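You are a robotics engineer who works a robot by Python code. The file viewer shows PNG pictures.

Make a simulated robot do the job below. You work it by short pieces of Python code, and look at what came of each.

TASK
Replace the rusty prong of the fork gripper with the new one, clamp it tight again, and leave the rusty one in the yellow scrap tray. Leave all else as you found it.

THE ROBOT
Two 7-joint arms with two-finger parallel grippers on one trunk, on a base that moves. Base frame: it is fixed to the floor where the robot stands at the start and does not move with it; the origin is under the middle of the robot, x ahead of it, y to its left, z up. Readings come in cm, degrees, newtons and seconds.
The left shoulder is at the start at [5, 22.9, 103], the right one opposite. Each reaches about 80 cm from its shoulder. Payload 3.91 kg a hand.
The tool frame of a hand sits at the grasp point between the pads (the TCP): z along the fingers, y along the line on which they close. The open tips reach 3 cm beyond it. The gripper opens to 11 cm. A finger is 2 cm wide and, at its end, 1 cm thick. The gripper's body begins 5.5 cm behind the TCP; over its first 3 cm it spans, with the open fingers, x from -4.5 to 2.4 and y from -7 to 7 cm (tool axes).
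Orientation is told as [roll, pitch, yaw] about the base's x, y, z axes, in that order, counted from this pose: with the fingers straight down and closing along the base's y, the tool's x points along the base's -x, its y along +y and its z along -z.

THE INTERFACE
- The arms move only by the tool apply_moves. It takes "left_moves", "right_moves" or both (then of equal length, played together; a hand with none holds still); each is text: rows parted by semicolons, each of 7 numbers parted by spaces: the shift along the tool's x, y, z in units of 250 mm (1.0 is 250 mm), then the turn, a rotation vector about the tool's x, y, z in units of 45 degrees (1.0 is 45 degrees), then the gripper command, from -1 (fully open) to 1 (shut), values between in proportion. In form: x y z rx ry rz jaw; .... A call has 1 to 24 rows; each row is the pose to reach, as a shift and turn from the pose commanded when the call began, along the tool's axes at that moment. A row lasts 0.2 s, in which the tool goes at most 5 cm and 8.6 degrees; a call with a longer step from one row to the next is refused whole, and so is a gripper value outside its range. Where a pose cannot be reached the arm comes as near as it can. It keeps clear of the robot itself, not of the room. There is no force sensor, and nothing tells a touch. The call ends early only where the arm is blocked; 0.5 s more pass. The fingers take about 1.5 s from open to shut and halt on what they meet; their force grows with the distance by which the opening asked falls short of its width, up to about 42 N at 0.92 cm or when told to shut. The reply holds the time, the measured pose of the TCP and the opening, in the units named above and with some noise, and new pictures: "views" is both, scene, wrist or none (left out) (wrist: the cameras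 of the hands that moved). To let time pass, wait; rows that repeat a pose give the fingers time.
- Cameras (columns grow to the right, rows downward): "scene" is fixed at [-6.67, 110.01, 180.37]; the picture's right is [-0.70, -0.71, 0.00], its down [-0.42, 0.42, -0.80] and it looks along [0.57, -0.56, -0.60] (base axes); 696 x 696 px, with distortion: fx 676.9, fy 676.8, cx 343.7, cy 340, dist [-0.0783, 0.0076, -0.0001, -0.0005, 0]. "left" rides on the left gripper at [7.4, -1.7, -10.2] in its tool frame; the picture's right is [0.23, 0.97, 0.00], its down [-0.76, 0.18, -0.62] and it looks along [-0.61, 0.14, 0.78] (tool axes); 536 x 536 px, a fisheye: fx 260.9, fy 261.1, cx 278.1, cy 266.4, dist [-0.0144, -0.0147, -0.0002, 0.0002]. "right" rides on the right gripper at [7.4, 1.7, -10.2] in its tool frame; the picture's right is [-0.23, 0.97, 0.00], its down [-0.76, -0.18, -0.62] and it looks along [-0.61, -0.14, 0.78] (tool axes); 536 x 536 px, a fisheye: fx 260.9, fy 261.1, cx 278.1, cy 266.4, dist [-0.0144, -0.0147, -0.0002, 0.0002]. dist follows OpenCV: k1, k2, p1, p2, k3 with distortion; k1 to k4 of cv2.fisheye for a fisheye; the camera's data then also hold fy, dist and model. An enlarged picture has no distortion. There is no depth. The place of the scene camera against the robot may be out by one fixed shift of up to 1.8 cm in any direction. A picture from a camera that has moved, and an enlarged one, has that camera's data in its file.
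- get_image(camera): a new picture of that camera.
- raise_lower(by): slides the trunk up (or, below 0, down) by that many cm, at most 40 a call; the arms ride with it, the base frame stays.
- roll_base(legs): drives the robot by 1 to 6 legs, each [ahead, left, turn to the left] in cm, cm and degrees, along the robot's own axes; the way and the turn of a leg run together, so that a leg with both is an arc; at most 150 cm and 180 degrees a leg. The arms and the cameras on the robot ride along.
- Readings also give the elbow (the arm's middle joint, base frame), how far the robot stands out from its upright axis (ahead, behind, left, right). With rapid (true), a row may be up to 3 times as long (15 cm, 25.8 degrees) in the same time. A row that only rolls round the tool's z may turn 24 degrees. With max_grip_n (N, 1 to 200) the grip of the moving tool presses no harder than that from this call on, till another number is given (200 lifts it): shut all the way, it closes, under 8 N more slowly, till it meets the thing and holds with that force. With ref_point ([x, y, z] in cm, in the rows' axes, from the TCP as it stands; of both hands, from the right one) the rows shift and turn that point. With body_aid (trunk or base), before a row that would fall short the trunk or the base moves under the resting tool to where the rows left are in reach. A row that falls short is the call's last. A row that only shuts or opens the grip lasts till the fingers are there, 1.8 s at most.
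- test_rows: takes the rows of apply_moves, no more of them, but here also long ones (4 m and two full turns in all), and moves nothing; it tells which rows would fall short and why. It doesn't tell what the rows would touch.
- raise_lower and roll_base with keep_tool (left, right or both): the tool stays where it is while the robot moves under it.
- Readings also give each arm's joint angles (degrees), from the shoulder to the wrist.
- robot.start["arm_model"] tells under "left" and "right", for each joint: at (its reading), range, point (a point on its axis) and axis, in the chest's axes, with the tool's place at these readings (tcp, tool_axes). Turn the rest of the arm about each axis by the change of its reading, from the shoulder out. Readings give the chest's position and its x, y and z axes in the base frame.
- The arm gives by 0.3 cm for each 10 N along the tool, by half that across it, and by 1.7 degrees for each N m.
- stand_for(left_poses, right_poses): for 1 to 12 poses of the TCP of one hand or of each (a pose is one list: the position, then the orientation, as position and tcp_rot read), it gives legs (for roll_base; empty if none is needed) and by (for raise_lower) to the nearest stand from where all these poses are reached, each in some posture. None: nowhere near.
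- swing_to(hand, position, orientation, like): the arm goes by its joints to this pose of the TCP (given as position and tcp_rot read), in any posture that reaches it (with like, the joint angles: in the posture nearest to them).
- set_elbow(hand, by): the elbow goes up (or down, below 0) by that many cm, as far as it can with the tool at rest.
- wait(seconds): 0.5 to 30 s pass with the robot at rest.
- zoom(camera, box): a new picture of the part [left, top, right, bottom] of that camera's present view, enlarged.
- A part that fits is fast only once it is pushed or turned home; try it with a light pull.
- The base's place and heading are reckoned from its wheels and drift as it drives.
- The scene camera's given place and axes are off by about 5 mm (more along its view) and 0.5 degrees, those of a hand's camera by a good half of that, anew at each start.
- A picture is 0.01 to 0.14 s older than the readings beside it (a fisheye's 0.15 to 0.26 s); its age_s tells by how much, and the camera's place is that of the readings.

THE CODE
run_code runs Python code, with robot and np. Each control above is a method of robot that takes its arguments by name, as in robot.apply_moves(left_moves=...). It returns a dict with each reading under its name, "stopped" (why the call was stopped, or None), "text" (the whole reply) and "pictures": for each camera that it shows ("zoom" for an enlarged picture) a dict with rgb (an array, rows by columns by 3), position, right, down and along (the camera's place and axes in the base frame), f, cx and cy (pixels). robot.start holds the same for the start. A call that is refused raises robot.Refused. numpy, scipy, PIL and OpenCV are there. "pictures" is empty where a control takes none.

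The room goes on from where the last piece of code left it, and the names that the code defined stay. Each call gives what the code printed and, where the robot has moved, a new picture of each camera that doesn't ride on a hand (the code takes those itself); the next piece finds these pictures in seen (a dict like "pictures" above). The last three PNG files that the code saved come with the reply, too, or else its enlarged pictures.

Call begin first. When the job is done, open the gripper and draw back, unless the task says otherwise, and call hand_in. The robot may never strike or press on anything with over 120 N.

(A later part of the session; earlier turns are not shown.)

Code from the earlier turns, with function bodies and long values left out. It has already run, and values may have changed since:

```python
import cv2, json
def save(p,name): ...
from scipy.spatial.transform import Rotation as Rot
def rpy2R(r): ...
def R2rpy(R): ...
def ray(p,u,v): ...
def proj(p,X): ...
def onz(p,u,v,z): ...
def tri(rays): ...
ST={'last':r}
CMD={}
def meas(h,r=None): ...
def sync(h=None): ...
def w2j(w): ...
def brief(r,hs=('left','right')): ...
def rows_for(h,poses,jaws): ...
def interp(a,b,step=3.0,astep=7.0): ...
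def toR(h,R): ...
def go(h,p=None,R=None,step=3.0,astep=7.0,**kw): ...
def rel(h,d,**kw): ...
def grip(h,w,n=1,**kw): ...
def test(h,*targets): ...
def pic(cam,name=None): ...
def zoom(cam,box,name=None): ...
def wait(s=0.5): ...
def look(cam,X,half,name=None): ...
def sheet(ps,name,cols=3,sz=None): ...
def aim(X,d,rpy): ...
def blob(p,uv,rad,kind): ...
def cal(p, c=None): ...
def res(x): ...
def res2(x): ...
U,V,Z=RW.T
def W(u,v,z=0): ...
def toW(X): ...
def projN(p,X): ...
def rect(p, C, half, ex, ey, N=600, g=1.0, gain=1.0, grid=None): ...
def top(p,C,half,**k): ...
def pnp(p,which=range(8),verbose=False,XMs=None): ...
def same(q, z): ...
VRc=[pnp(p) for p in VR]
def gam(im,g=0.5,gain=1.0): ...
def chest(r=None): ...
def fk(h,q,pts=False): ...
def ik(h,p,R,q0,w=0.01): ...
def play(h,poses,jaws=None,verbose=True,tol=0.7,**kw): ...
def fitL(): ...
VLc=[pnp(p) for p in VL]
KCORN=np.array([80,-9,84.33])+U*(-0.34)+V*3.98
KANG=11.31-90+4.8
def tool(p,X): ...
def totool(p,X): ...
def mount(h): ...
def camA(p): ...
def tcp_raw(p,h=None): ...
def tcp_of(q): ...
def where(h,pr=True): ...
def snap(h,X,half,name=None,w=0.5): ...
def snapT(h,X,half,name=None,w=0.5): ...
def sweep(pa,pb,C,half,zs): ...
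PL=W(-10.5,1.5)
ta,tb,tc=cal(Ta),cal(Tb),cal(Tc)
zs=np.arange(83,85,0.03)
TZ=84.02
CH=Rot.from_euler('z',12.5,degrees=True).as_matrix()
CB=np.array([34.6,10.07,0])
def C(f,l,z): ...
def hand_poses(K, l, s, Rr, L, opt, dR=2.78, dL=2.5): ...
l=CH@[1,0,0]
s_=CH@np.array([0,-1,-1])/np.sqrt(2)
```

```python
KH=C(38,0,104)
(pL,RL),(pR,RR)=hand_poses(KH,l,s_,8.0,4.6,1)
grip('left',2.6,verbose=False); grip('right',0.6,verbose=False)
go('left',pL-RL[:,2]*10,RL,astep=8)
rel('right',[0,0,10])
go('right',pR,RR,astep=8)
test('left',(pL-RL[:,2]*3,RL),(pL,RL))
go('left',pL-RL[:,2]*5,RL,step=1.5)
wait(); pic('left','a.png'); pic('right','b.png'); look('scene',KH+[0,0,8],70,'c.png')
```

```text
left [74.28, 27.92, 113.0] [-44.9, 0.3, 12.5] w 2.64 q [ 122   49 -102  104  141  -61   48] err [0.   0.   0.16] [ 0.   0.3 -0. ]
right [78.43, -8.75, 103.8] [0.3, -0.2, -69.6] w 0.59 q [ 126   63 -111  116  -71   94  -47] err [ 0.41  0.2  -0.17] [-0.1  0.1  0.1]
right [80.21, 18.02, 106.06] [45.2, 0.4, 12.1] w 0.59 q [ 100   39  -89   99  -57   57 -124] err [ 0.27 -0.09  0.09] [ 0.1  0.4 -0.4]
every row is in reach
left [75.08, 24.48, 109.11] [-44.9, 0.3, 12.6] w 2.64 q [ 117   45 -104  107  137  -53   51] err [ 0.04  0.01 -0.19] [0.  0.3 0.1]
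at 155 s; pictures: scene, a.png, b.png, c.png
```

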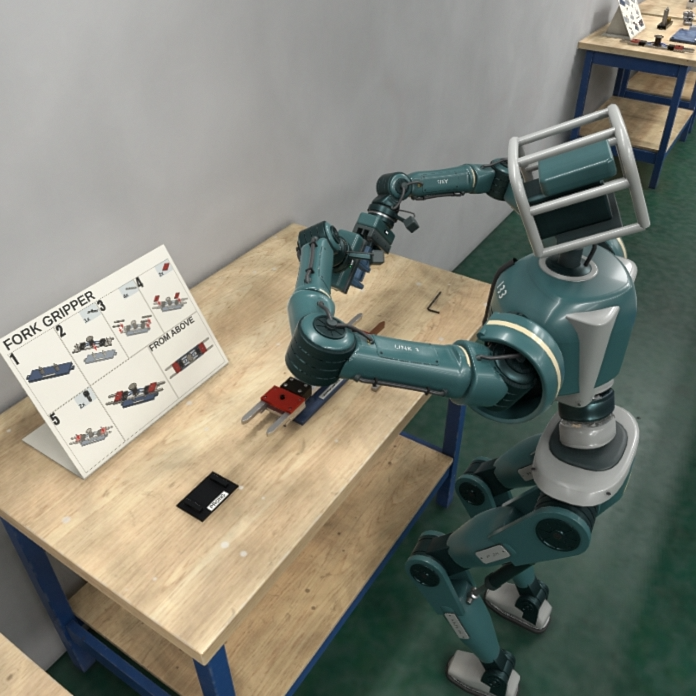

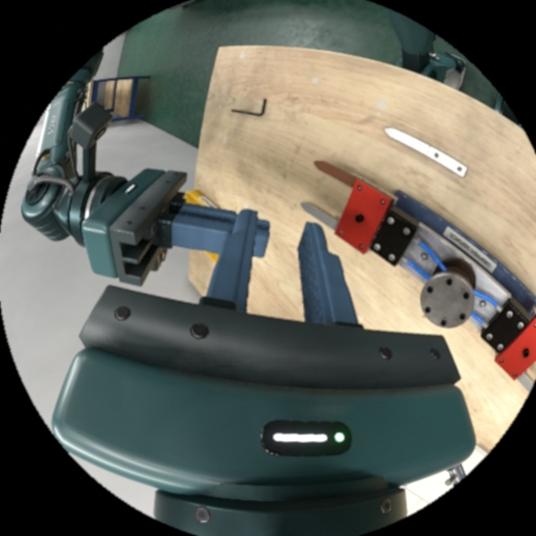

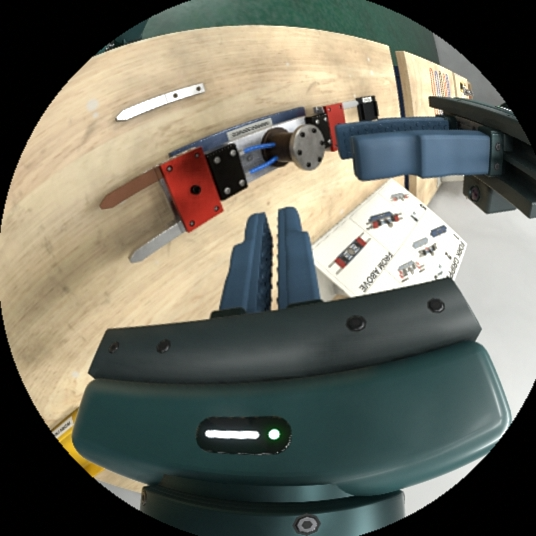

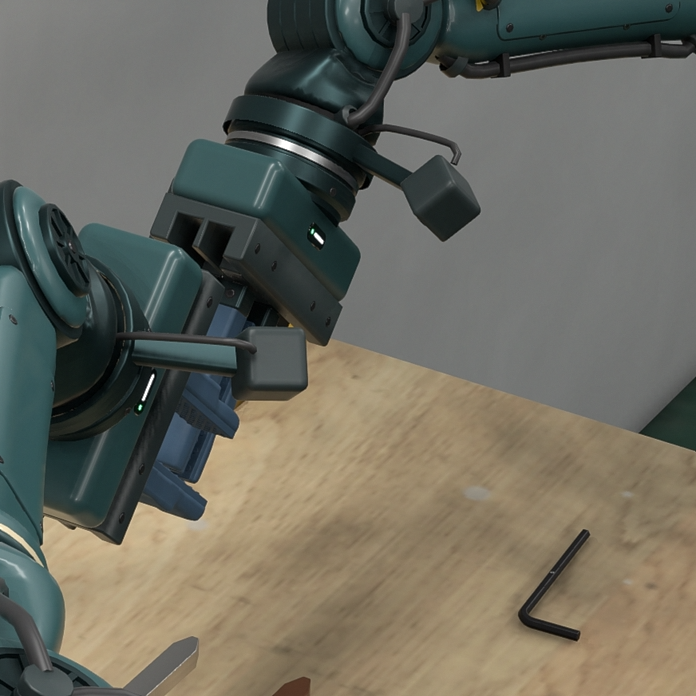

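```python
go('left',pL-RL[:,2]*14,RL,step=3)
kl=np.array([np.cos(np.radians(KANG)),np.sin(np.radians(KANG)),0]); ks=np.cross(kl,Z); print(kl,ks)
KG=KCORN+kl*8.0
go('right',[KG[0],KG[1],100],[0,0,KANG],astep=8)
grip('right',2.5,verbose=False)
go('right',[KG[0],KG[1],89],step=2)
Ka=snap('right',KCORN+kl*4.5,100); ka=cal(Ka)
print(ka['tcp'][0],R2rpy(ka['tcp'][1]))
sheet([cv2.resize(Ka['rgb'],(700,700)),rect(ka,[*(KCORN+kl*4.5)[:2],TZ+0.25],6,kl,ks,N=700,grid=0.5,g=0.7)],'a.png',2)
```

```text
left [73.84, 30.62, 115.46] [-44.9, 0.2, 12.6] w 2.64 q [ 123   52 -100  101  143  -67   47] err [ 0.18 -0.06 -0.21] [0.1 0.2 0.1]
[ 0.277 -0.961  0.   ] [-0.961 -0.277  0.   ]
right [81.17, -12.97, 99.87] [-0.6, 0.2, -74.3] w 0.59 q [ 122   68 -114  111  -76   92  -52] err [ 0.06 -0.12 -0.13] [ 0.   0.6 -0.4]
right [80.99, -12.99, 88.9] [-0.3, -0.1, -74.3] w 2.53 q [ 109   68 -119  114  -88   77  -50] err [-0.12 -0.14 -0.1 ] [-0.2  0.3 -0.4]
[ 80.946 -13.001  88.8  ] [ -0.335  -0.308 -74.445]
at 162 s; pictures: scene, a.png
```

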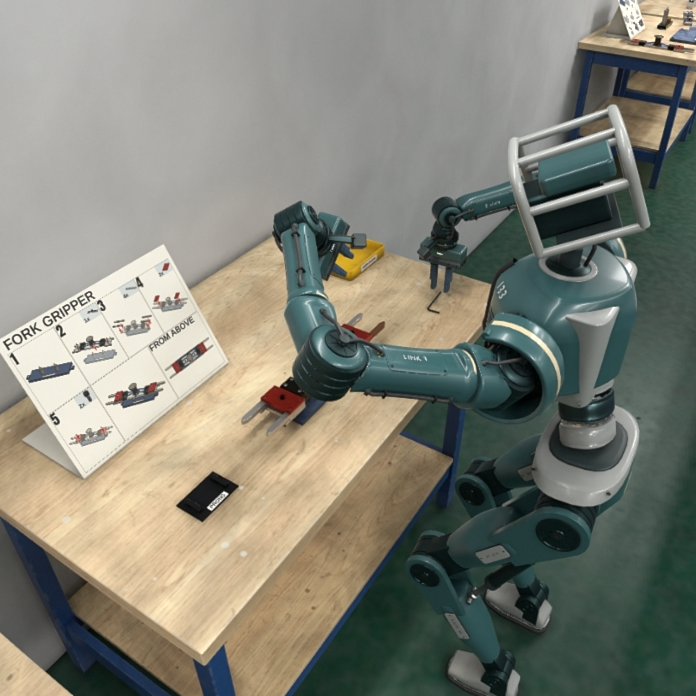

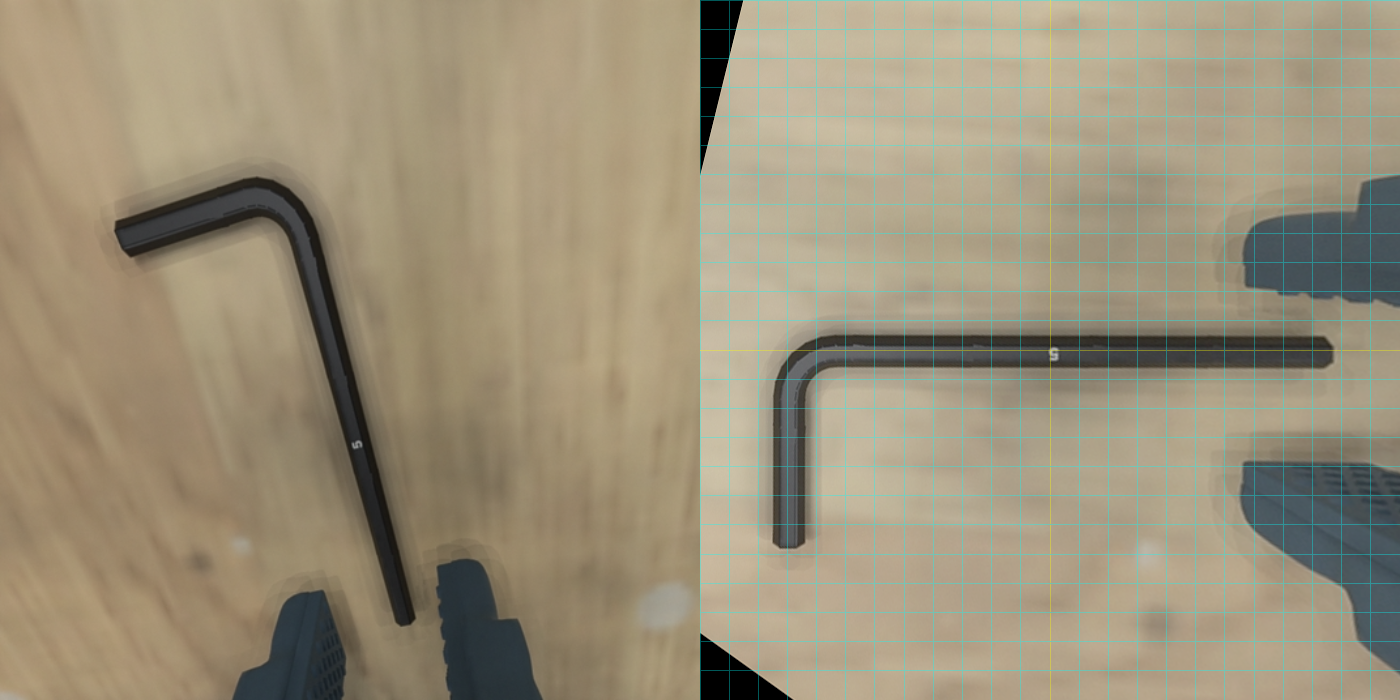

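```python
def fine(h,p,R=None,n=2,step=1.0,tol=0.06,rot=True):
    p=np.array(p,float); R=toR(h,R)
    for i in range(n):
        t,Rm=where(h,False)
        # move by what is left, from the commanded pose
        dR=R@Rm.T if rot else np.eye(3)
        if i and np.linalg.norm(p-t)<tol: break
        go(h,CMD[h][0]+(p-t),dR@CMD[h][1],step=step,verbose=False); wait()
    t,Rm=where(h,False); print(h,'left to go',(p-t).round(2),Rot.from_matrix(R@Rm.T).as_rotvec(degrees=True).round(2),'cmd-act',(CMD[h][0]-t).round(2))
    return t,Rm
KG=KCORN+kl*7.9+ks*0.03
fine('right',[KG[0],KG[1],87.5],[0,0,KANG])
for i in range(6):
    rel('right',[0,0,-0.12],verbose=False); wait(); t,R=where('right')
Kb=snapT('right',[2,0,2.7],70,'a.png')
```

```text
right left to go [-0.09 -0.12  0.08] [-0.04  0.34  0.02] cmd-act [-0.02  0.02  0.28]
right cam-tcp [ 81.1  -12.61  87.36] [  0.2  -0.1 -74.1] err [-0.02  0.02 -0.21] [-0.05  0.07 -0.34]
right cam-tcp [ 81.13 -12.82  87.3 ] [  0.2  -0.2 -74. ] err [ 0.01 -0.19 -0.15] [-0.16  0.12 -0.25]
right cam-tcp [ 80.9  -12.91  87.05] [  0.2  -0.1 -74.1] err [-0.23 -0.29 -0.28] [-0.08  0.12 -0.34]
right cam-tcp [ 81.1  -12.84  87.14] [  0.2   0.  -74. ] err [-0.02 -0.21 -0.07] [ 0.01  0.12 -0.27]
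right cam-tcp [ 81.09 -12.85  87.14] [  0.2   0.  -74.1] err [-0.03 -0.22  0.05] [ 0.01  0.13 -0.29]
right cam-tcp [ 81.08 -12.69  87.08] [  0.1  -0.2 -74.1] err [-0.04 -0.07  0.11] [-0.19  0.18 -0.29]
at 170 s; pictures: scene, a.png
```

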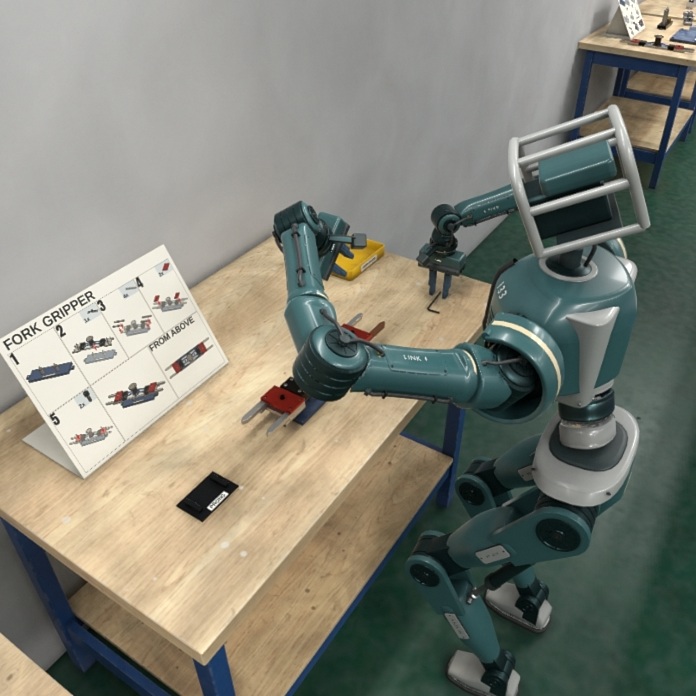

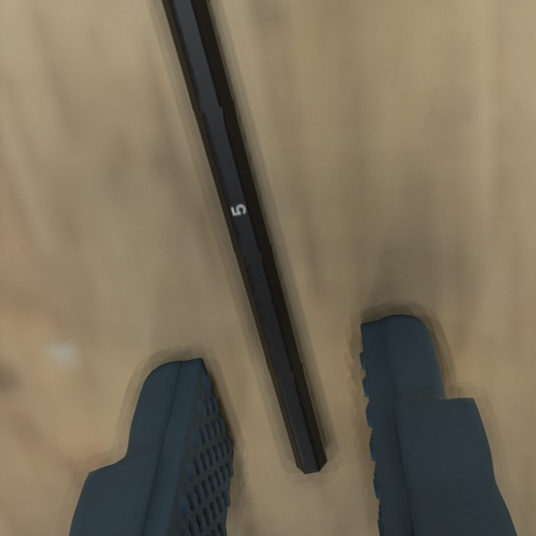

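```python
rel('right',[0,0,0.22],verbose=False); wait(); where('right')
KPICK=(CMD['right'][0].copy(),CMD['right'][1].copy())
grip('right',1.0,verbose=False)
grip('right',0,max_grip_n=25); wait()
Kc=snapT('right',[4,0,2.7],110); where('right'); print(Kc['w'])
rel('right',[0,0,2],step=0.5)
Kd=snapT('right',[4,0,2.7],110); print(Kd['w'])
sheet([Kc,Kd],'a.png',2)
```

```text
right cam-tcp [ 80.93 -12.8   87.11] [  0.3  -0.1 -74.1] err [-0.19 -0.18 -0.09] [-0.03  0.03 -0.29]
right [81.18, -12.75, 87.14] [0.2, -0.2, -73.8] w 0.45 q [ 107   68 -120  113  -90   74  -50] err [ 0.06 -0.12 -0.05] [-0.2  0.1 -0. ]
right cam-tcp [ 80.93 -12.81  87.11] [  0.3  -0.  -74.1] err [-0.19 -0.19 -0.09] [-0.02  0.03 -0.3 ]
0.45
right [81.09, -12.77, 89.1] [0.3, -0.2, -73.8] w 0.45 q [ 109   69 -118  114  -88   77  -50] err [-0.03 -0.14 -0.09] [-0.2 -0.  -0. ]
0.45
at 176 s; pictures: scene, a.png
```

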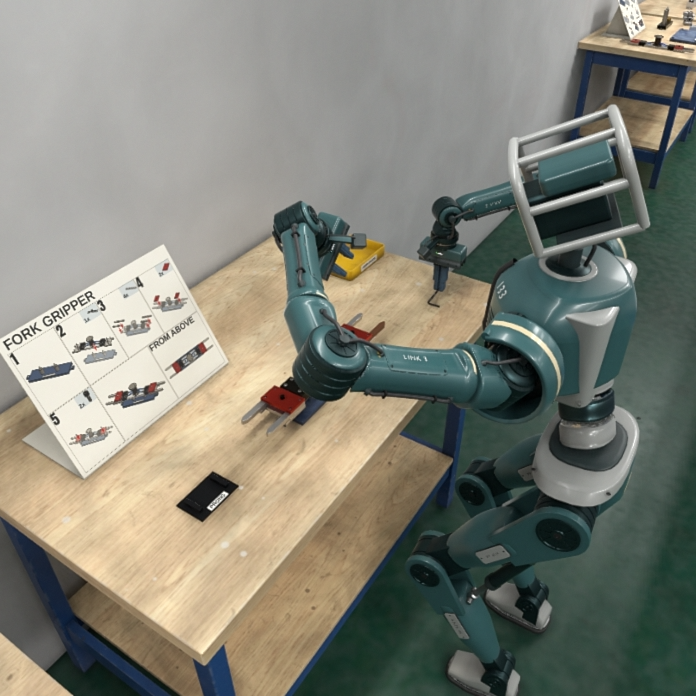

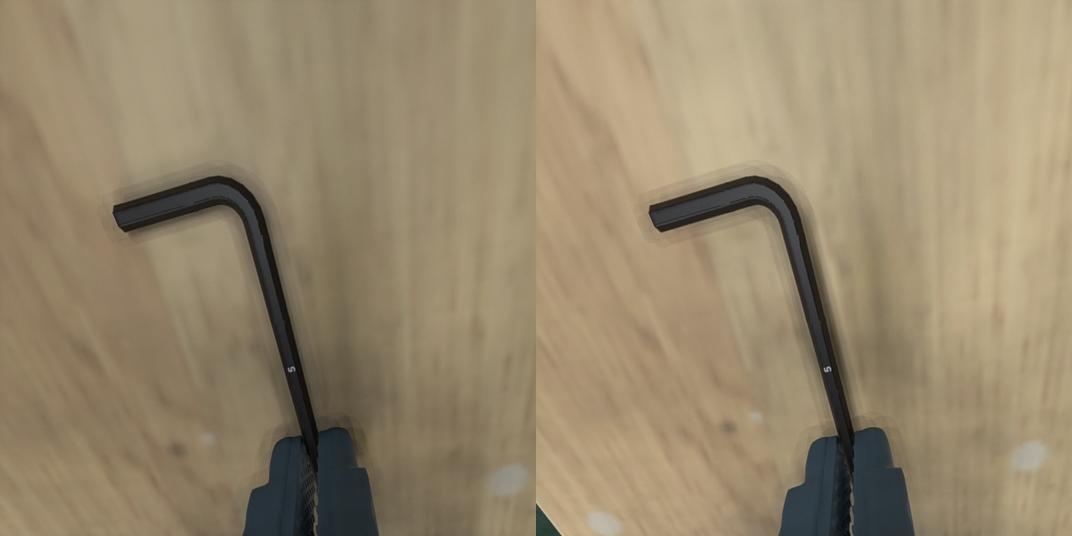

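```python
KH=C(36,-12,96.5)
(pL,RL),(pR,RR)=hand_poses(KH,l,s_,7.9,4.6,1)
rel('right',[0,0,9],step=2)
go('right',pR,RR,step=2,astep=5)
test('left',(pL-RL[:,2]*14+[0,0,3],RL),(pL-RL[:,2]*5,RL),(pL,RL))
go('left',pL-RL[:,2]*14+[0,0,3],RL,step=3)
go('left',pL-RL[:,2]*4,RL,step=2)
Hr=snap('right',KH+l*3,110); Hl=snap('left',KH+l*3,90)
sheet([Hr,Hl],'a.png',2)
```

```text
right [81.29, -12.71, 97.94] [0.3, -0.2, -73.8] w 0.45 q [ 117   69 -112  113  -80   90  -51] err [ 0.17 -0.08 -0.25] [-0.2 -0.  -0. ]
right [80.59, 5.87, 98.37] [44.9, 0.1, 12.1] w 0.45 q [  97   60  -98  108  -53   56 -143] err [ 0.11 -0.07 -0.1 ] [-0.1  0.1 -0.4]
every row is in reach
left [74.44, 18.52, 110.84] [-44.9, 0.2, 12.5] w 2.64 q [ 120   37 -103  108  136  -48   59] err [ 0.13 -0.01 -0.33] [ 0.1  0.2 -0. ]
left [75.69, 11.67, 100.92] [-45.0, 0.2, 12.5] w 2.64 q [ 114   24 -112  107  128  -30   63] err [-0.15  0.04 -0.18] [-0.   0.2 -0. ]
at 186 s; pictures: scene, a.png
```

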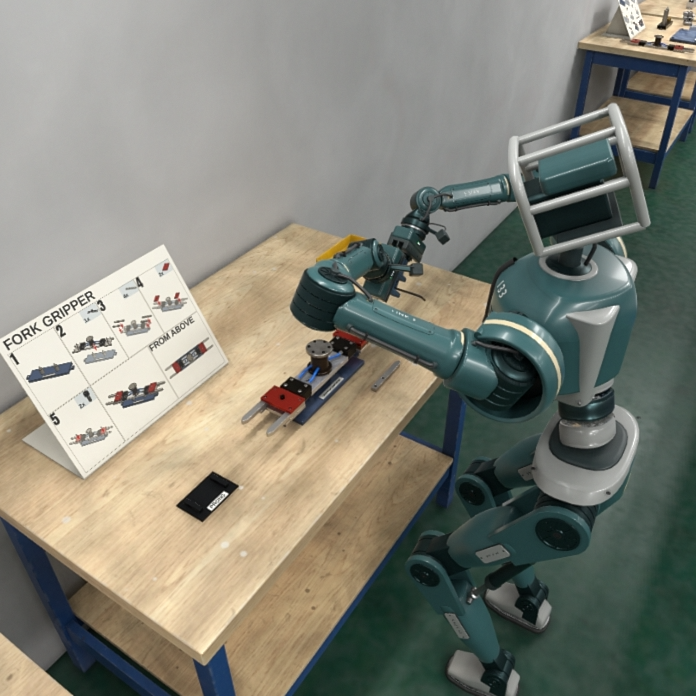

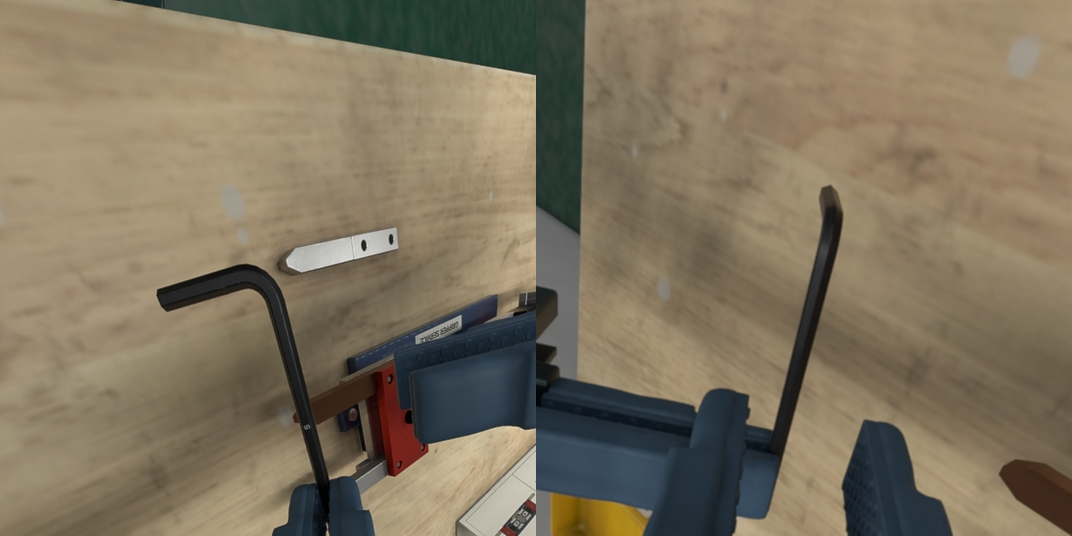

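```python
nn=np.cross(l,s_)
def hview(name):
    Hr=snap('right',KH+l*3,90); Hl=snap('left',KH+l*3,90,w=0); hr,hl=cal(Hr),cal(Hl)
    tl,Rl=hl['tcp']; tr,Rr_=hr['tcp']
    print('left',tl,R2rpy(Rl),'right',tr,R2rpy(Rr_))
    a=rect(hr,tr+Rr_@[4,0,2.8],5,Rr_[:,0],Rr_[:,1],grid=0.5,g=0.7)
    zk=(KH-tl)@Rl[:,2]; print('key depth in left',zk)
    b=rect(hl,tl+Rl@[1,0,zk],5,Rl[:,0],Rl[:,1],grid=0.5,g=0.7)
    sheet([a,b],name,2); return hr,hl
hr,hl=hview('a.png')
go('left',pL-RL[:,2]*0.0,RL,step=0.8)
hr,hl=hview('b.png')
```

```text
left [ 75.857  11.756 100.899] [-44.93    0.249  12.585] right [80.805  5.928 98.328] [45.     0.316 11.96 ]
key depth in left 6.45490252952907
left [76.35, 8.91, 98.16] [-45.0, 0.2, 12.4] w 2.64 q [ 111   18 -114  104  125  -26   66] err [-0.1   0.04 -0.11] [-0.   0.2 -0.1]
left [76.483  8.957 98.175] [-45.001   0.264  12.664] right [80.805  5.928 98.328] [45.     0.314 11.962]
key depth in left 2.4969573411989874
at 188 s; pictures: scene, a.png, b.png
```

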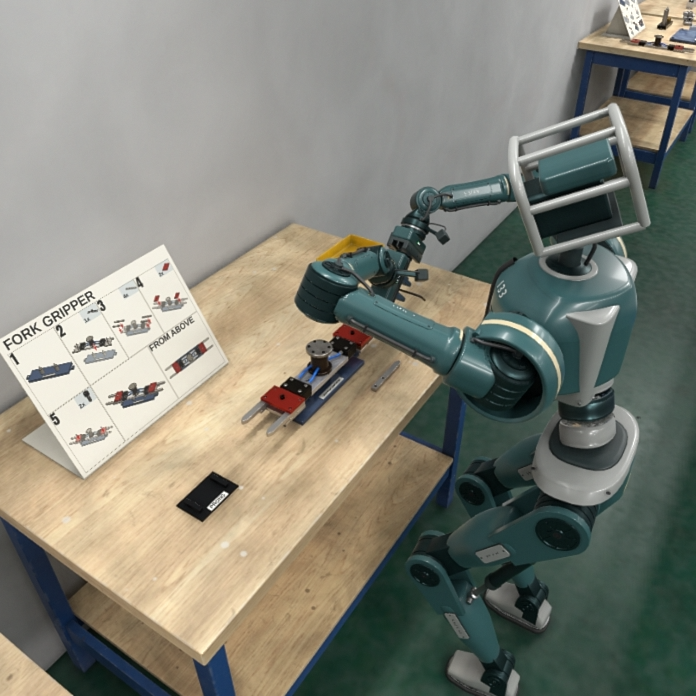

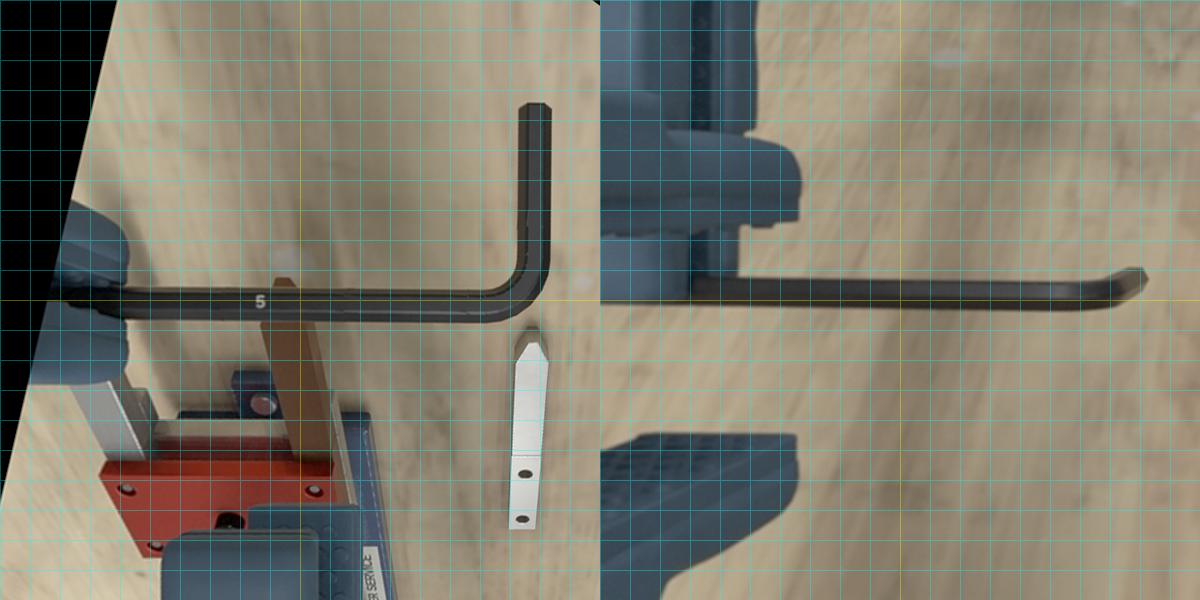

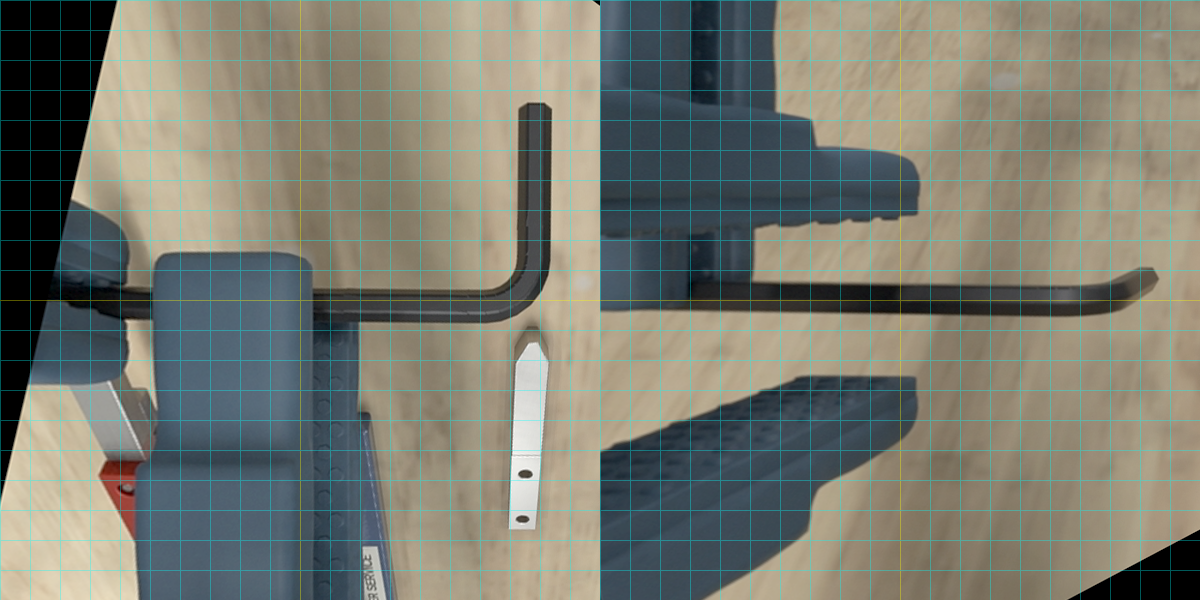

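```python
HO={'L':(CMD['left'][0].copy(),CMD['left'][1].copy()),'R':(CMD['right'][0].copy(),CMD['right'][1].copy())}
grip('left',0.9,verbose=False)
grip('left',0,max_grip_n=200); wait()
hr,hl=hview('a.png'); brief(ST['last'])
```

```text
left [76.35, 8.94, 98.21] [-45.0, 0.1, 12.4] w 0.38 q [ 111   18 -114  104  125  -26   66] err [-0.1   0.07 -0.06] [-0.   0.1 -0.1]
left [76.49   8.959 98.185] [-45.017   0.195  12.61 ] right [80.801  5.932 98.321] [44.999  0.366 12.01 ]
key depth in left 2.503908113995319
left [76.35, 8.94, 98.21] [-45.0, 0.1, 12.4] w 0.38 q [111.3, 17.7, -113.9, 104.1, 124.8, -26.1, 65.8]
right [80.64, 5.88, 98.32] [44.9, 0.2, 12.1] w 0.45 q [96.7, 59.3, -97.7, 107.7, -52.7, 55.7, -143.1]
at 191 s; pictures: scene, a.png
```

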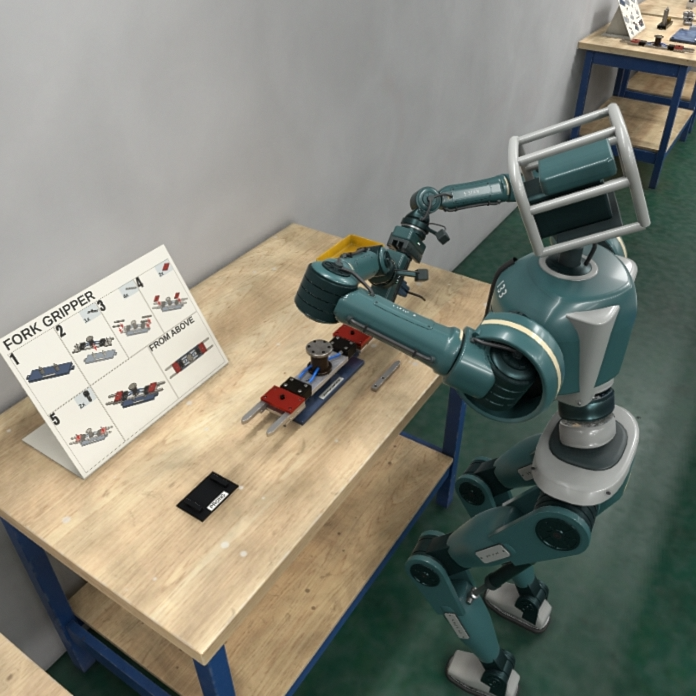

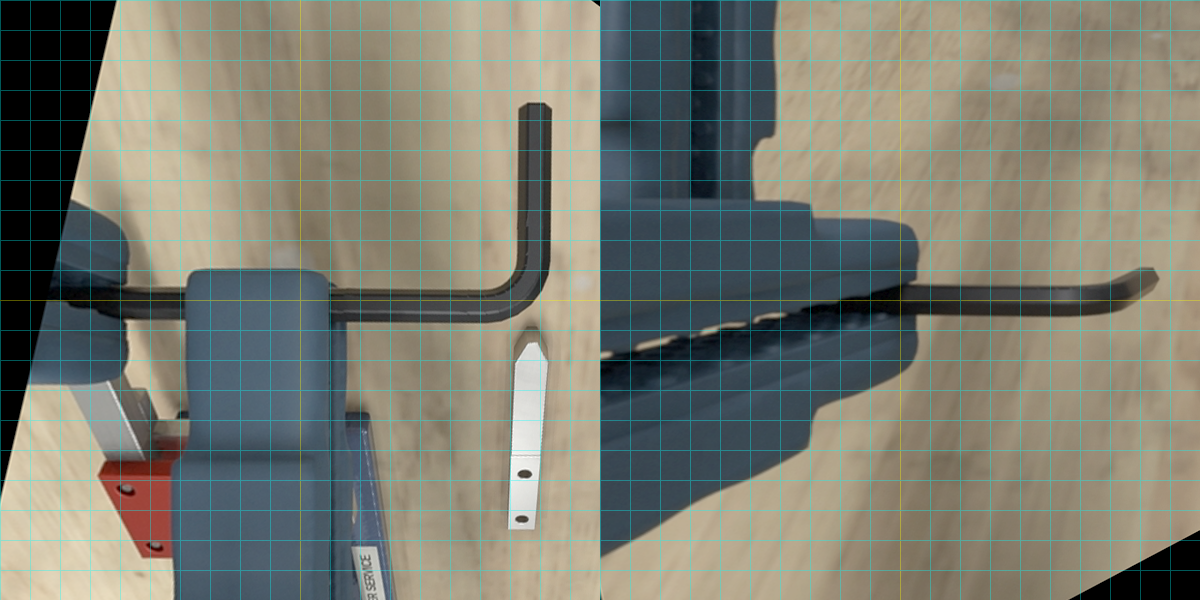

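```python
grip('right',2.6)
go('right',CMD['right'][0]-RR[:,2]*10,step=1.5)
HEAD=W(0,0,0.72)
KT=np.array([4.62,0,5.8])   # key tip in the left tool frame (first guess)
def keypose(yaw,dz,off=(0,0)):
    R=rpy2R([0,0,yaw]); return HEAD+[off[0],off[1],dz]-R@KT,R
YK=17.6-60
p,R=keypose(YK,5)
go('left',CMD['left'][0]+[0,0,5],step=2)
go('left',p,R,astep=7)
pv,Rv=aim(HEAD+[0,0,1],16,[65,0,12]); print(pv)
test('right',(pv,Rv))
print(ik('right',pv,Rv,ST['last']['right_joint angles']))
```

```text
right [80.64, 5.89, 98.32] [44.9, 0.2, 12.2] w 2.56 q [  97   59  -98  108  -53   56 -143] err [ 0.16 -0.05 -0.15] [-0.1  0.2 -0.3]
right [82.1, -1.1, 105.33] [44.9, 0.2, 12.1] w 2.56 q [ 102   67  -92  103  -46   72 -147] err [ 0.09 -0.13 -0.21] [-0.1  0.2 -0.4]
left [76.47, 8.79, 103.38] [-45.0, 0.1, 12.5] w 0.38 q [ 116   19 -110  103  129  -32   66] err [ 0.02 -0.08  0.11] [-0.   0.1 -0. ]
left [82.69, 18.64, 101.69] [-0.1, 0.2, -42.6] w 0.38 q [ 114    5 -109   74  118  -82    8] err [ 0.09  0.12 -0.08] [ 0.1  0.2 -0.2]
[82.204  7.45  98.734]
every row is in reach
(array([  81.6,   59.8,  -88. ,  101.6,  -34.6,   50. , -163.5]), 0.0)
at 197 s; pictures: scene
```

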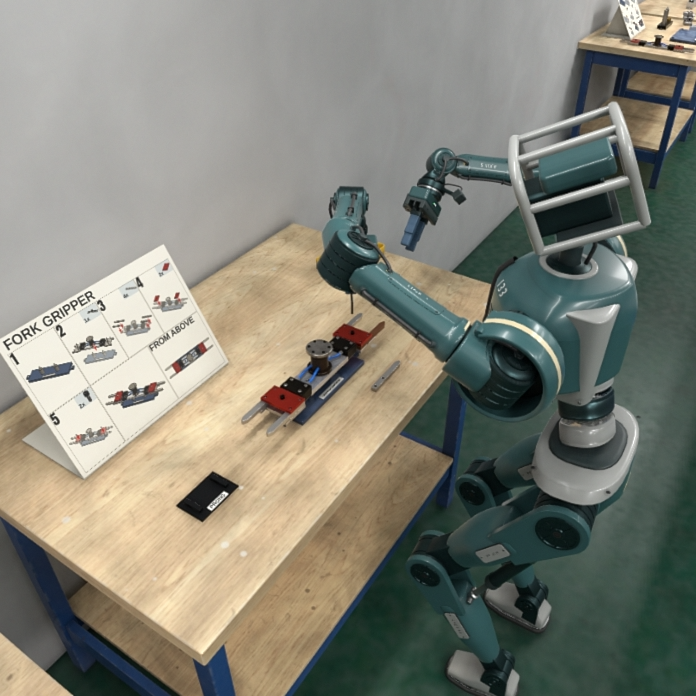

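```python
pv,Rv=aim(HEAD+[0,0,1]-U*1.5,17.5,[65,0,10])
go('right',pv,Rv,step=2)
p,R=keypose(YK,1.0); go('left',p,R,step=1.2)
def views(half=80,hs=20,Xc=None,sides=True):
    wait(0.5)
    Xc=HEAD+[0,0,0.3] if Xc is None else Xc
    a=snap('left',W(0,1.2),half,w=0); qa=pnp(a,verbose=True); az=same(qa,snap('left',Xc,hs+4,w=0))
    b=snap('right',W(0,1.2),half-20,w=0); qb=cal(b); bz=same(qb,snap('right',Xc,hs-4,w=0))
    return qa,az,qb,bz
qa,az,qb,bz=views()
sheet([qa,gam(az['rgb'],0.6,1.5),qb,gam(bz['rgb'],0.6,1.5)],'a.png',2)
```

```text
right [80.64, 5.67, 99.14] [65.1, 0.4, 9.7] w 2.56 q [  83   65  -89  108  -35   48 -162] err [ 0.17 -0.05 -0.23] [ 0.   0.4 -0.3]
left [82.49, 18.59, 97.49] [-0.2, 0.0, -42.3] w 0.38 q [ 111    5 -112   76  117  -77    9] err [-0.11  0.07 -0.28] [-0.1  0.1  0.1]
pnp [0, 1, 2, 3, 4, 5, 6, 7] [ 0.042  0.005  0.007  0.009 -0.015  0.037] res 0.31
at 200 s; pictures: scene, a.png
```

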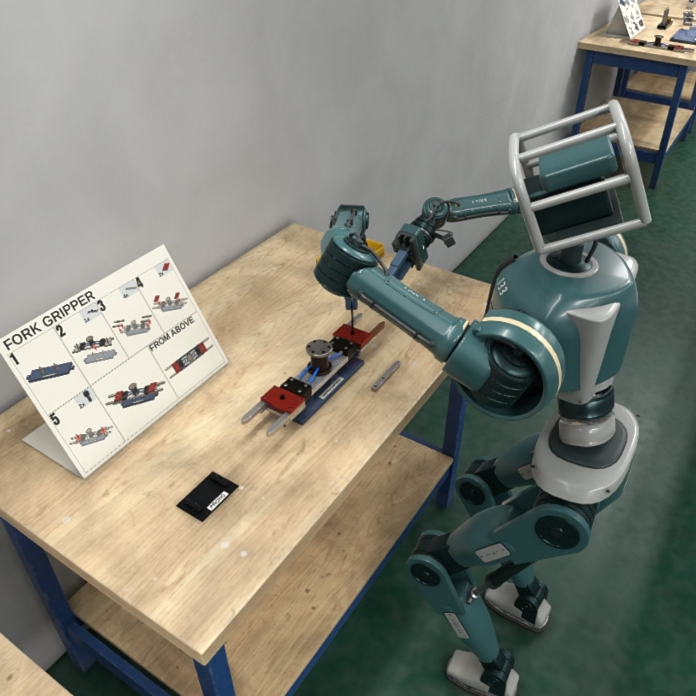

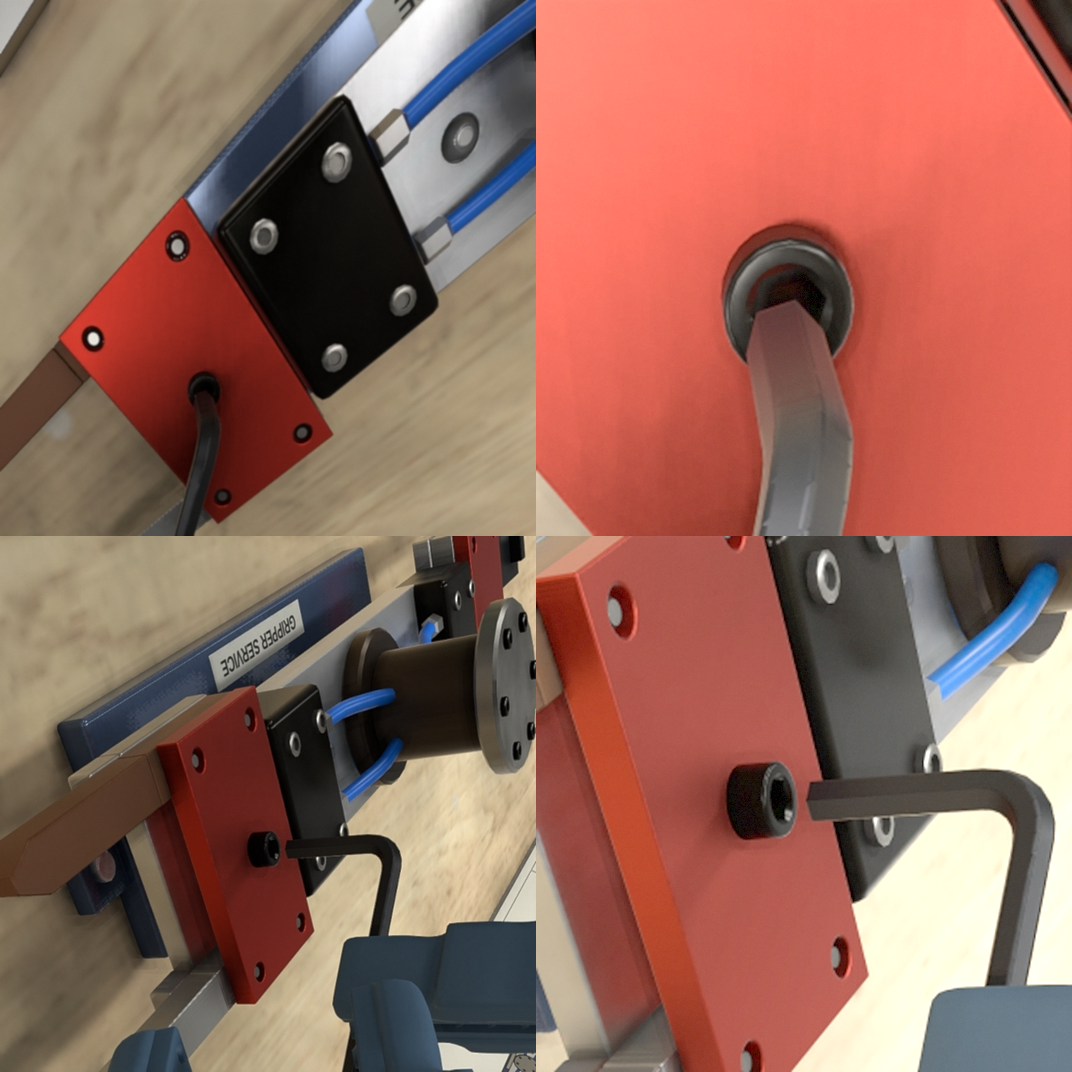

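```python
def draw(im,p,C,half,ex,ey,pts,col,closed=True):
    # draw 3D points as seen by p onto the rectified picture
    N=im.shape[0]; n=np.cross(ex,ey); o=np.array(p['position']); P=np.array(pts,float)
    d=P-o; X=o+d*(((np.array(C)-o)@n)/(d@n))[:,None]
    uv=np.stack([(X-C)@ex,(X-C)@ey],1)*N/2/half+(N-1)/2
    cv2.polylines(im,[np.round(uv*16).astype(np.int32)],closed,col,1,cv2.LINE_AA,4)
def circ(C,r,n=48,a0=0,ex=np.array([1.,0,0]),ey=np.array([0,1.,0])):
    a=np.radians(a0)+np.arange(n)*2*np.pi/n; return np.array(C)+r*(np.cos(a)[:,None]*ex+np.sin(a)[:,None]*ey)
KR=np.eye(3)
def keyviews(qa,az,bz,name='a.png',hexang=17.6,head=None,half=1.0):
    head=HEAD if head is None else head
    t,R=tcp_of(qa); Rk=R@KR; tip=t+R@KT
    print('tip - head',(tip-head).round(3),'key rpy',R2rpy(Rk).round(2))
    ims=[]
    d=head-bz['position']; d[2]=0; d/=np.linalg.norm(d); ex=np.cross(d,Z)
    for p,Cc,hf,e1,e2 in ((az,head,half*0.8,-V,-U),(bz,head+[0,0,0.5],half*1.3,ex,-Z)):
        im=rect(p,Cc,hf,e1,e2,g=0.6,gain=1.6,N=640); im0=im.copy()
        draw(im,p,Cc,hf,e1,e2,circ(head-[0,0,0.05],0.5),(0,255,0)); draw(im,p,Cc,hf,e1,e2,circ(head-[0,0,0.6],0.5),(0,255,0))
        draw(im,p,Cc,hf,e1,e2,circ(head,0.297,6,hexang),(0,255,0))
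        h0=circ(tip,0.2887,6,0,Rk[:,0],Rk[:,1]); draw(im,p,Cc,hf,e1,e2,h0,(0,255,255))
        for x in h0: draw(im,p,Cc,hf,e1,e2,[x,x-Rk[:,2]*2.4],(0,200,255),False)
        ims+=[im0,im]
    sheet(ims,name,2); return tip,ex,d
qb=pnp(qb if False else snap('right',W(0,1.2),60,w=0),which=[0,1,2,3,4,5],verbose=True); bz=same(qb,bz)
keyviews(qa,az,bz)
```

```text
pnp [0, 1, 2, 3, 4] [-0.08   0.031 -0.032 -0.051  0.108 -0.064] res 1.16
tip - head [-0.127  0.027  0.79 ] key rpy [ -0.19   0.01 -42.21]
at 200 s; pictures: a.png
```

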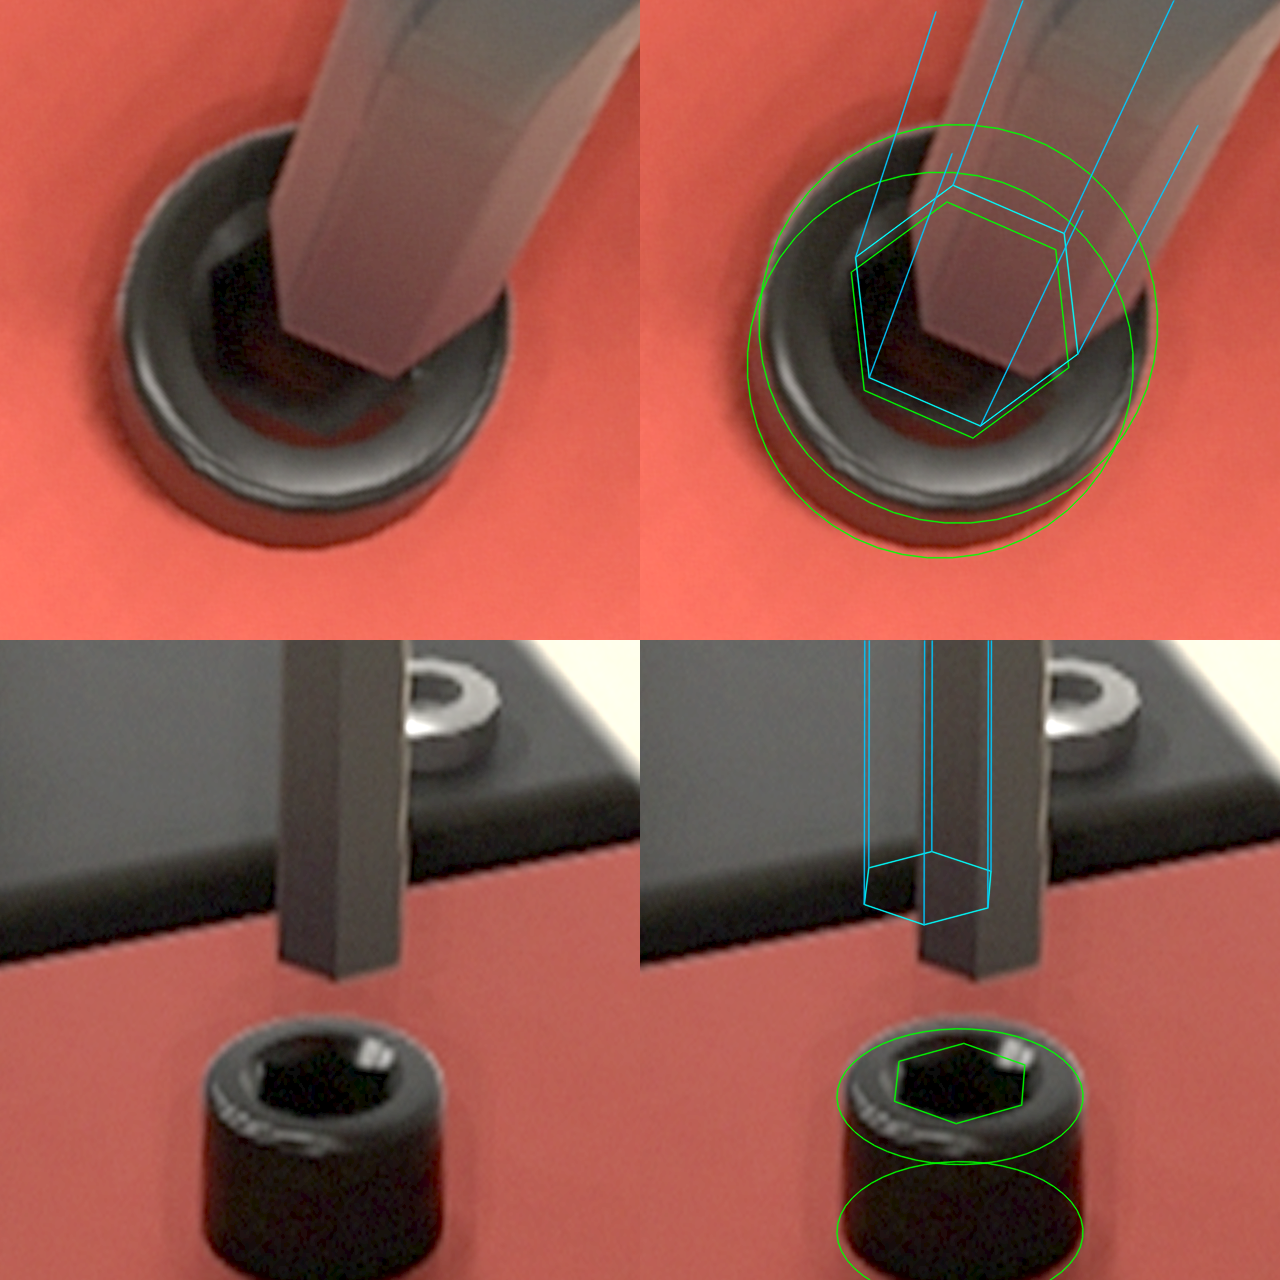

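```python
def unrect(Cc,hf,e1,e2,u,v,N=640): return np.array(Cc)+(u-(N-1)/2)*2*hf/N*np.array(e1)+(v-(N-1)/2)*2*hf/N*np.array(e2)
def onplane(p,X,Cc,n):
    o=np.array(p['position']); d=X-o; return o+d*((Cc-o)@n)/(d@n)
def fixtip(qa,az,bz,dtop,dside,half=1.0):
    t,R=tcp_of(qa); tip=t+R@KT
    d=HEAD-bz['position']; d[2]=0; d/=np.linalg.norm(d); ex=np.cross(d,Z)
    A=onplane(az,tip,HEAD,Z)+(-V*dtop[0]-U*dtop[1])*half*0.8/320
    B=onplane(bz,tip,HEAD,d)+(ex*dside[0]-Z*dside[1])*half*1.3/320
    rays=[(np.array(p['position']),(X-p['position'])/np.linalg.norm(X-p['position'])) for p,X in ((az,A),(bz,B))]
    X,e=tri(rays); print('tip',X-HEAD,e); return (X-t)@R
KT=fixtip(qa,az,bz,(54+3,-50+4),(52-4,56+5)); print(KT)
t,R=tcp_of(qa)
def keywire(t,R,Rk=None):
    Rk=R@KR if Rk is None else Rk; tip=t+R@KT; r=0.75; L=[]
    for a in np.radians(np.arange(6)*60):
        ox,oy=0.2887*np.cos(a),0.2887*np.sin(a); pts=[[ox,oy,0]]
        for b in np.radians(np.linspace(0,90,7)): pts.append([-r+(r+ox)*np.cos(b),oy,-3.29+r-(r+ox)*np.sin(b)])
        pts.append([-9.27,oy,-3.29-ox]); L.append(tip+np.array(pts)@Rk.T)
    return L
def overlay(p,lines,col=(0,255,255),sc=2,g=0.7):
    im=cv2.resize(gam(p['rgb'],g),None,fx=sc,fy=sc,interpolation=cv2.INTER_CUBIC)
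    for L in lines:
        uv=(projN(p,np.array(L))+0.5)*sc-0.5; cv2.polylines(im,[np.round(uv*16).astype(np.int32)],False,col,1,cv2.LINE_AA,4)
    return im
pad=[t+np.array([[-1,s,0],[-1,s,3],[1,s,3],[1,s,0]])@R.T for s in (-0.2,0.2)]
bw=same(qb,snap('right',t+R@[1,0,4],45,w=0)); aw=same(qa,snap('left',t+R@[3,0,3],55,w=0))
sheet([overlay(bw,keywire(t,R)+pad,sc=1.5),overlay(aw,keywire(t,R)+pad,sc=1.5)],'a.png',2)
```

```text
tip [ 0.05  -0.095  0.591] [0.0, 0.0]
[4.406 0.029 5.999]
at 200 s; pictures: a.png
```

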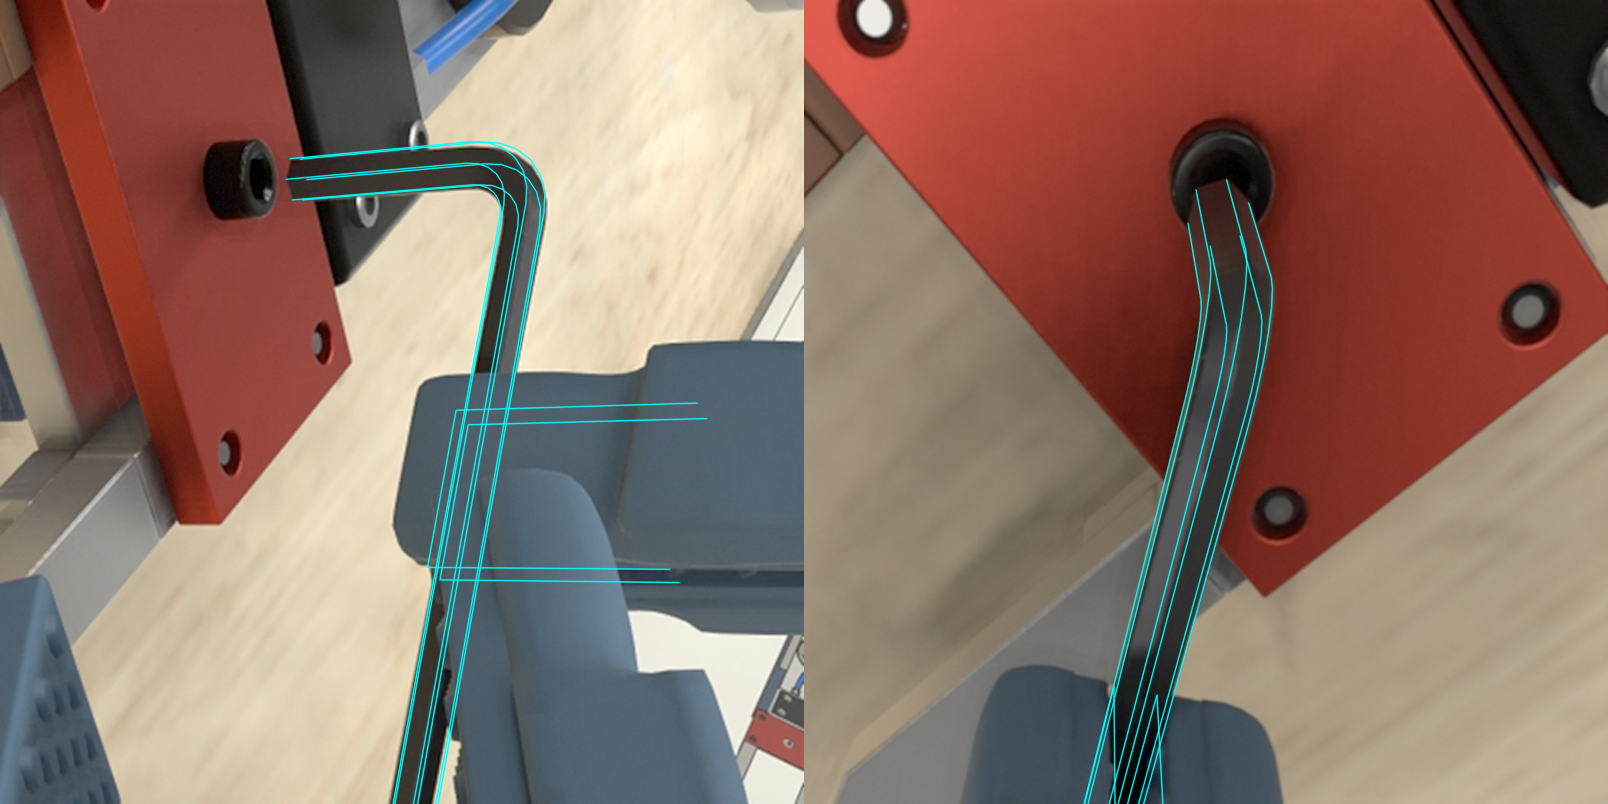

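```python
def tipnow(verbose=False):
    a=snap('left',W(0,1.2),80,w=0); qa=pnp(a,verbose=verbose); t,R=tcp_of(qa); return t+R@KT,R@KR,qa
def servo_key(target,yaw,n=5,tol=0.015,gain=1.0):
    Rt=rpy2R([0,0,yaw])
    for i in range(n):
        tip,Rk,qa=tipnow(); e=target-tip; er=Rot.from_matrix(Rt@Rk.T).as_rotvec(degrees=True)
        print(' e',e.round(3),'er',er.round(2),'d',qa['d'][:3].round(2))
        if np.linalg.norm(e[:2])<tol and abs(e[2])<0.05 and np.abs(er).max()<0.5: break
        if i==n-1: break
        dR=Rot.from_rotvec(er if np.abs(er).max()>0.4 else er*0,degrees=True).as_matrix()
        p0,R0_=CMD['left']; R1=dR@R0_; p1=p0+R0_@KT+e*gain-R1@KT
        go('left',p1,R1,step=0.3,verbose=False); wait()
    return tip,Rk
servo_key(HEAD+[0,0,0.15],YK,n=6)
def both(name='a.png',hexang=17.6,head=None):
    qa,az,qb,bz=views(); qb=pnp(snap('right',W(0,1.2),60,w=0),which=[0,1,2,3,4,5]); bz=same(qb,bz)
    keyviews(qa,az,bz,name,hexang,head); return qa,az,qb,bz
qa,az,qb,bz=both()
```

```text
e [-0.05   0.096 -0.441] er [ 0.13 -0.13 -0.19] d [0.04 0.01 0.01]
 e [-0.133  0.023 -0.13 ] er [ 0.1  -0.24 -0.19] d [-0.07 -0.05 -0.  ]
 e [0.002 0.018 0.033] er [ 0.13 -0.11 -0.21] d [0.02 0.08 0.01]
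 e [-0.069 -0.051  0.045] er [ 0.12 -0.23 -0.2 ] d [-0.02 -0.07  0.02]
 e [ 0.08   0.089 -0.044] er [ 0.15 -0.2  -0.16] d [-0.07 -0.03  0.05]
 e [ 0.071 -0.054 -0.037] er [ 0.04 -0.17 -0.21] d [0.04 0.05 0.07]
pnp [0, 1, 2, 3, 4, 5, 6, 7] [ 0.046  0.051  0.076 -0.066 -0.03   0.052] res 0.3
tip - head [-0.071  0.047  0.191] key rpy [ -0.14   0.11 -42.19]
at 206 s; pictures: scene, a.png
```

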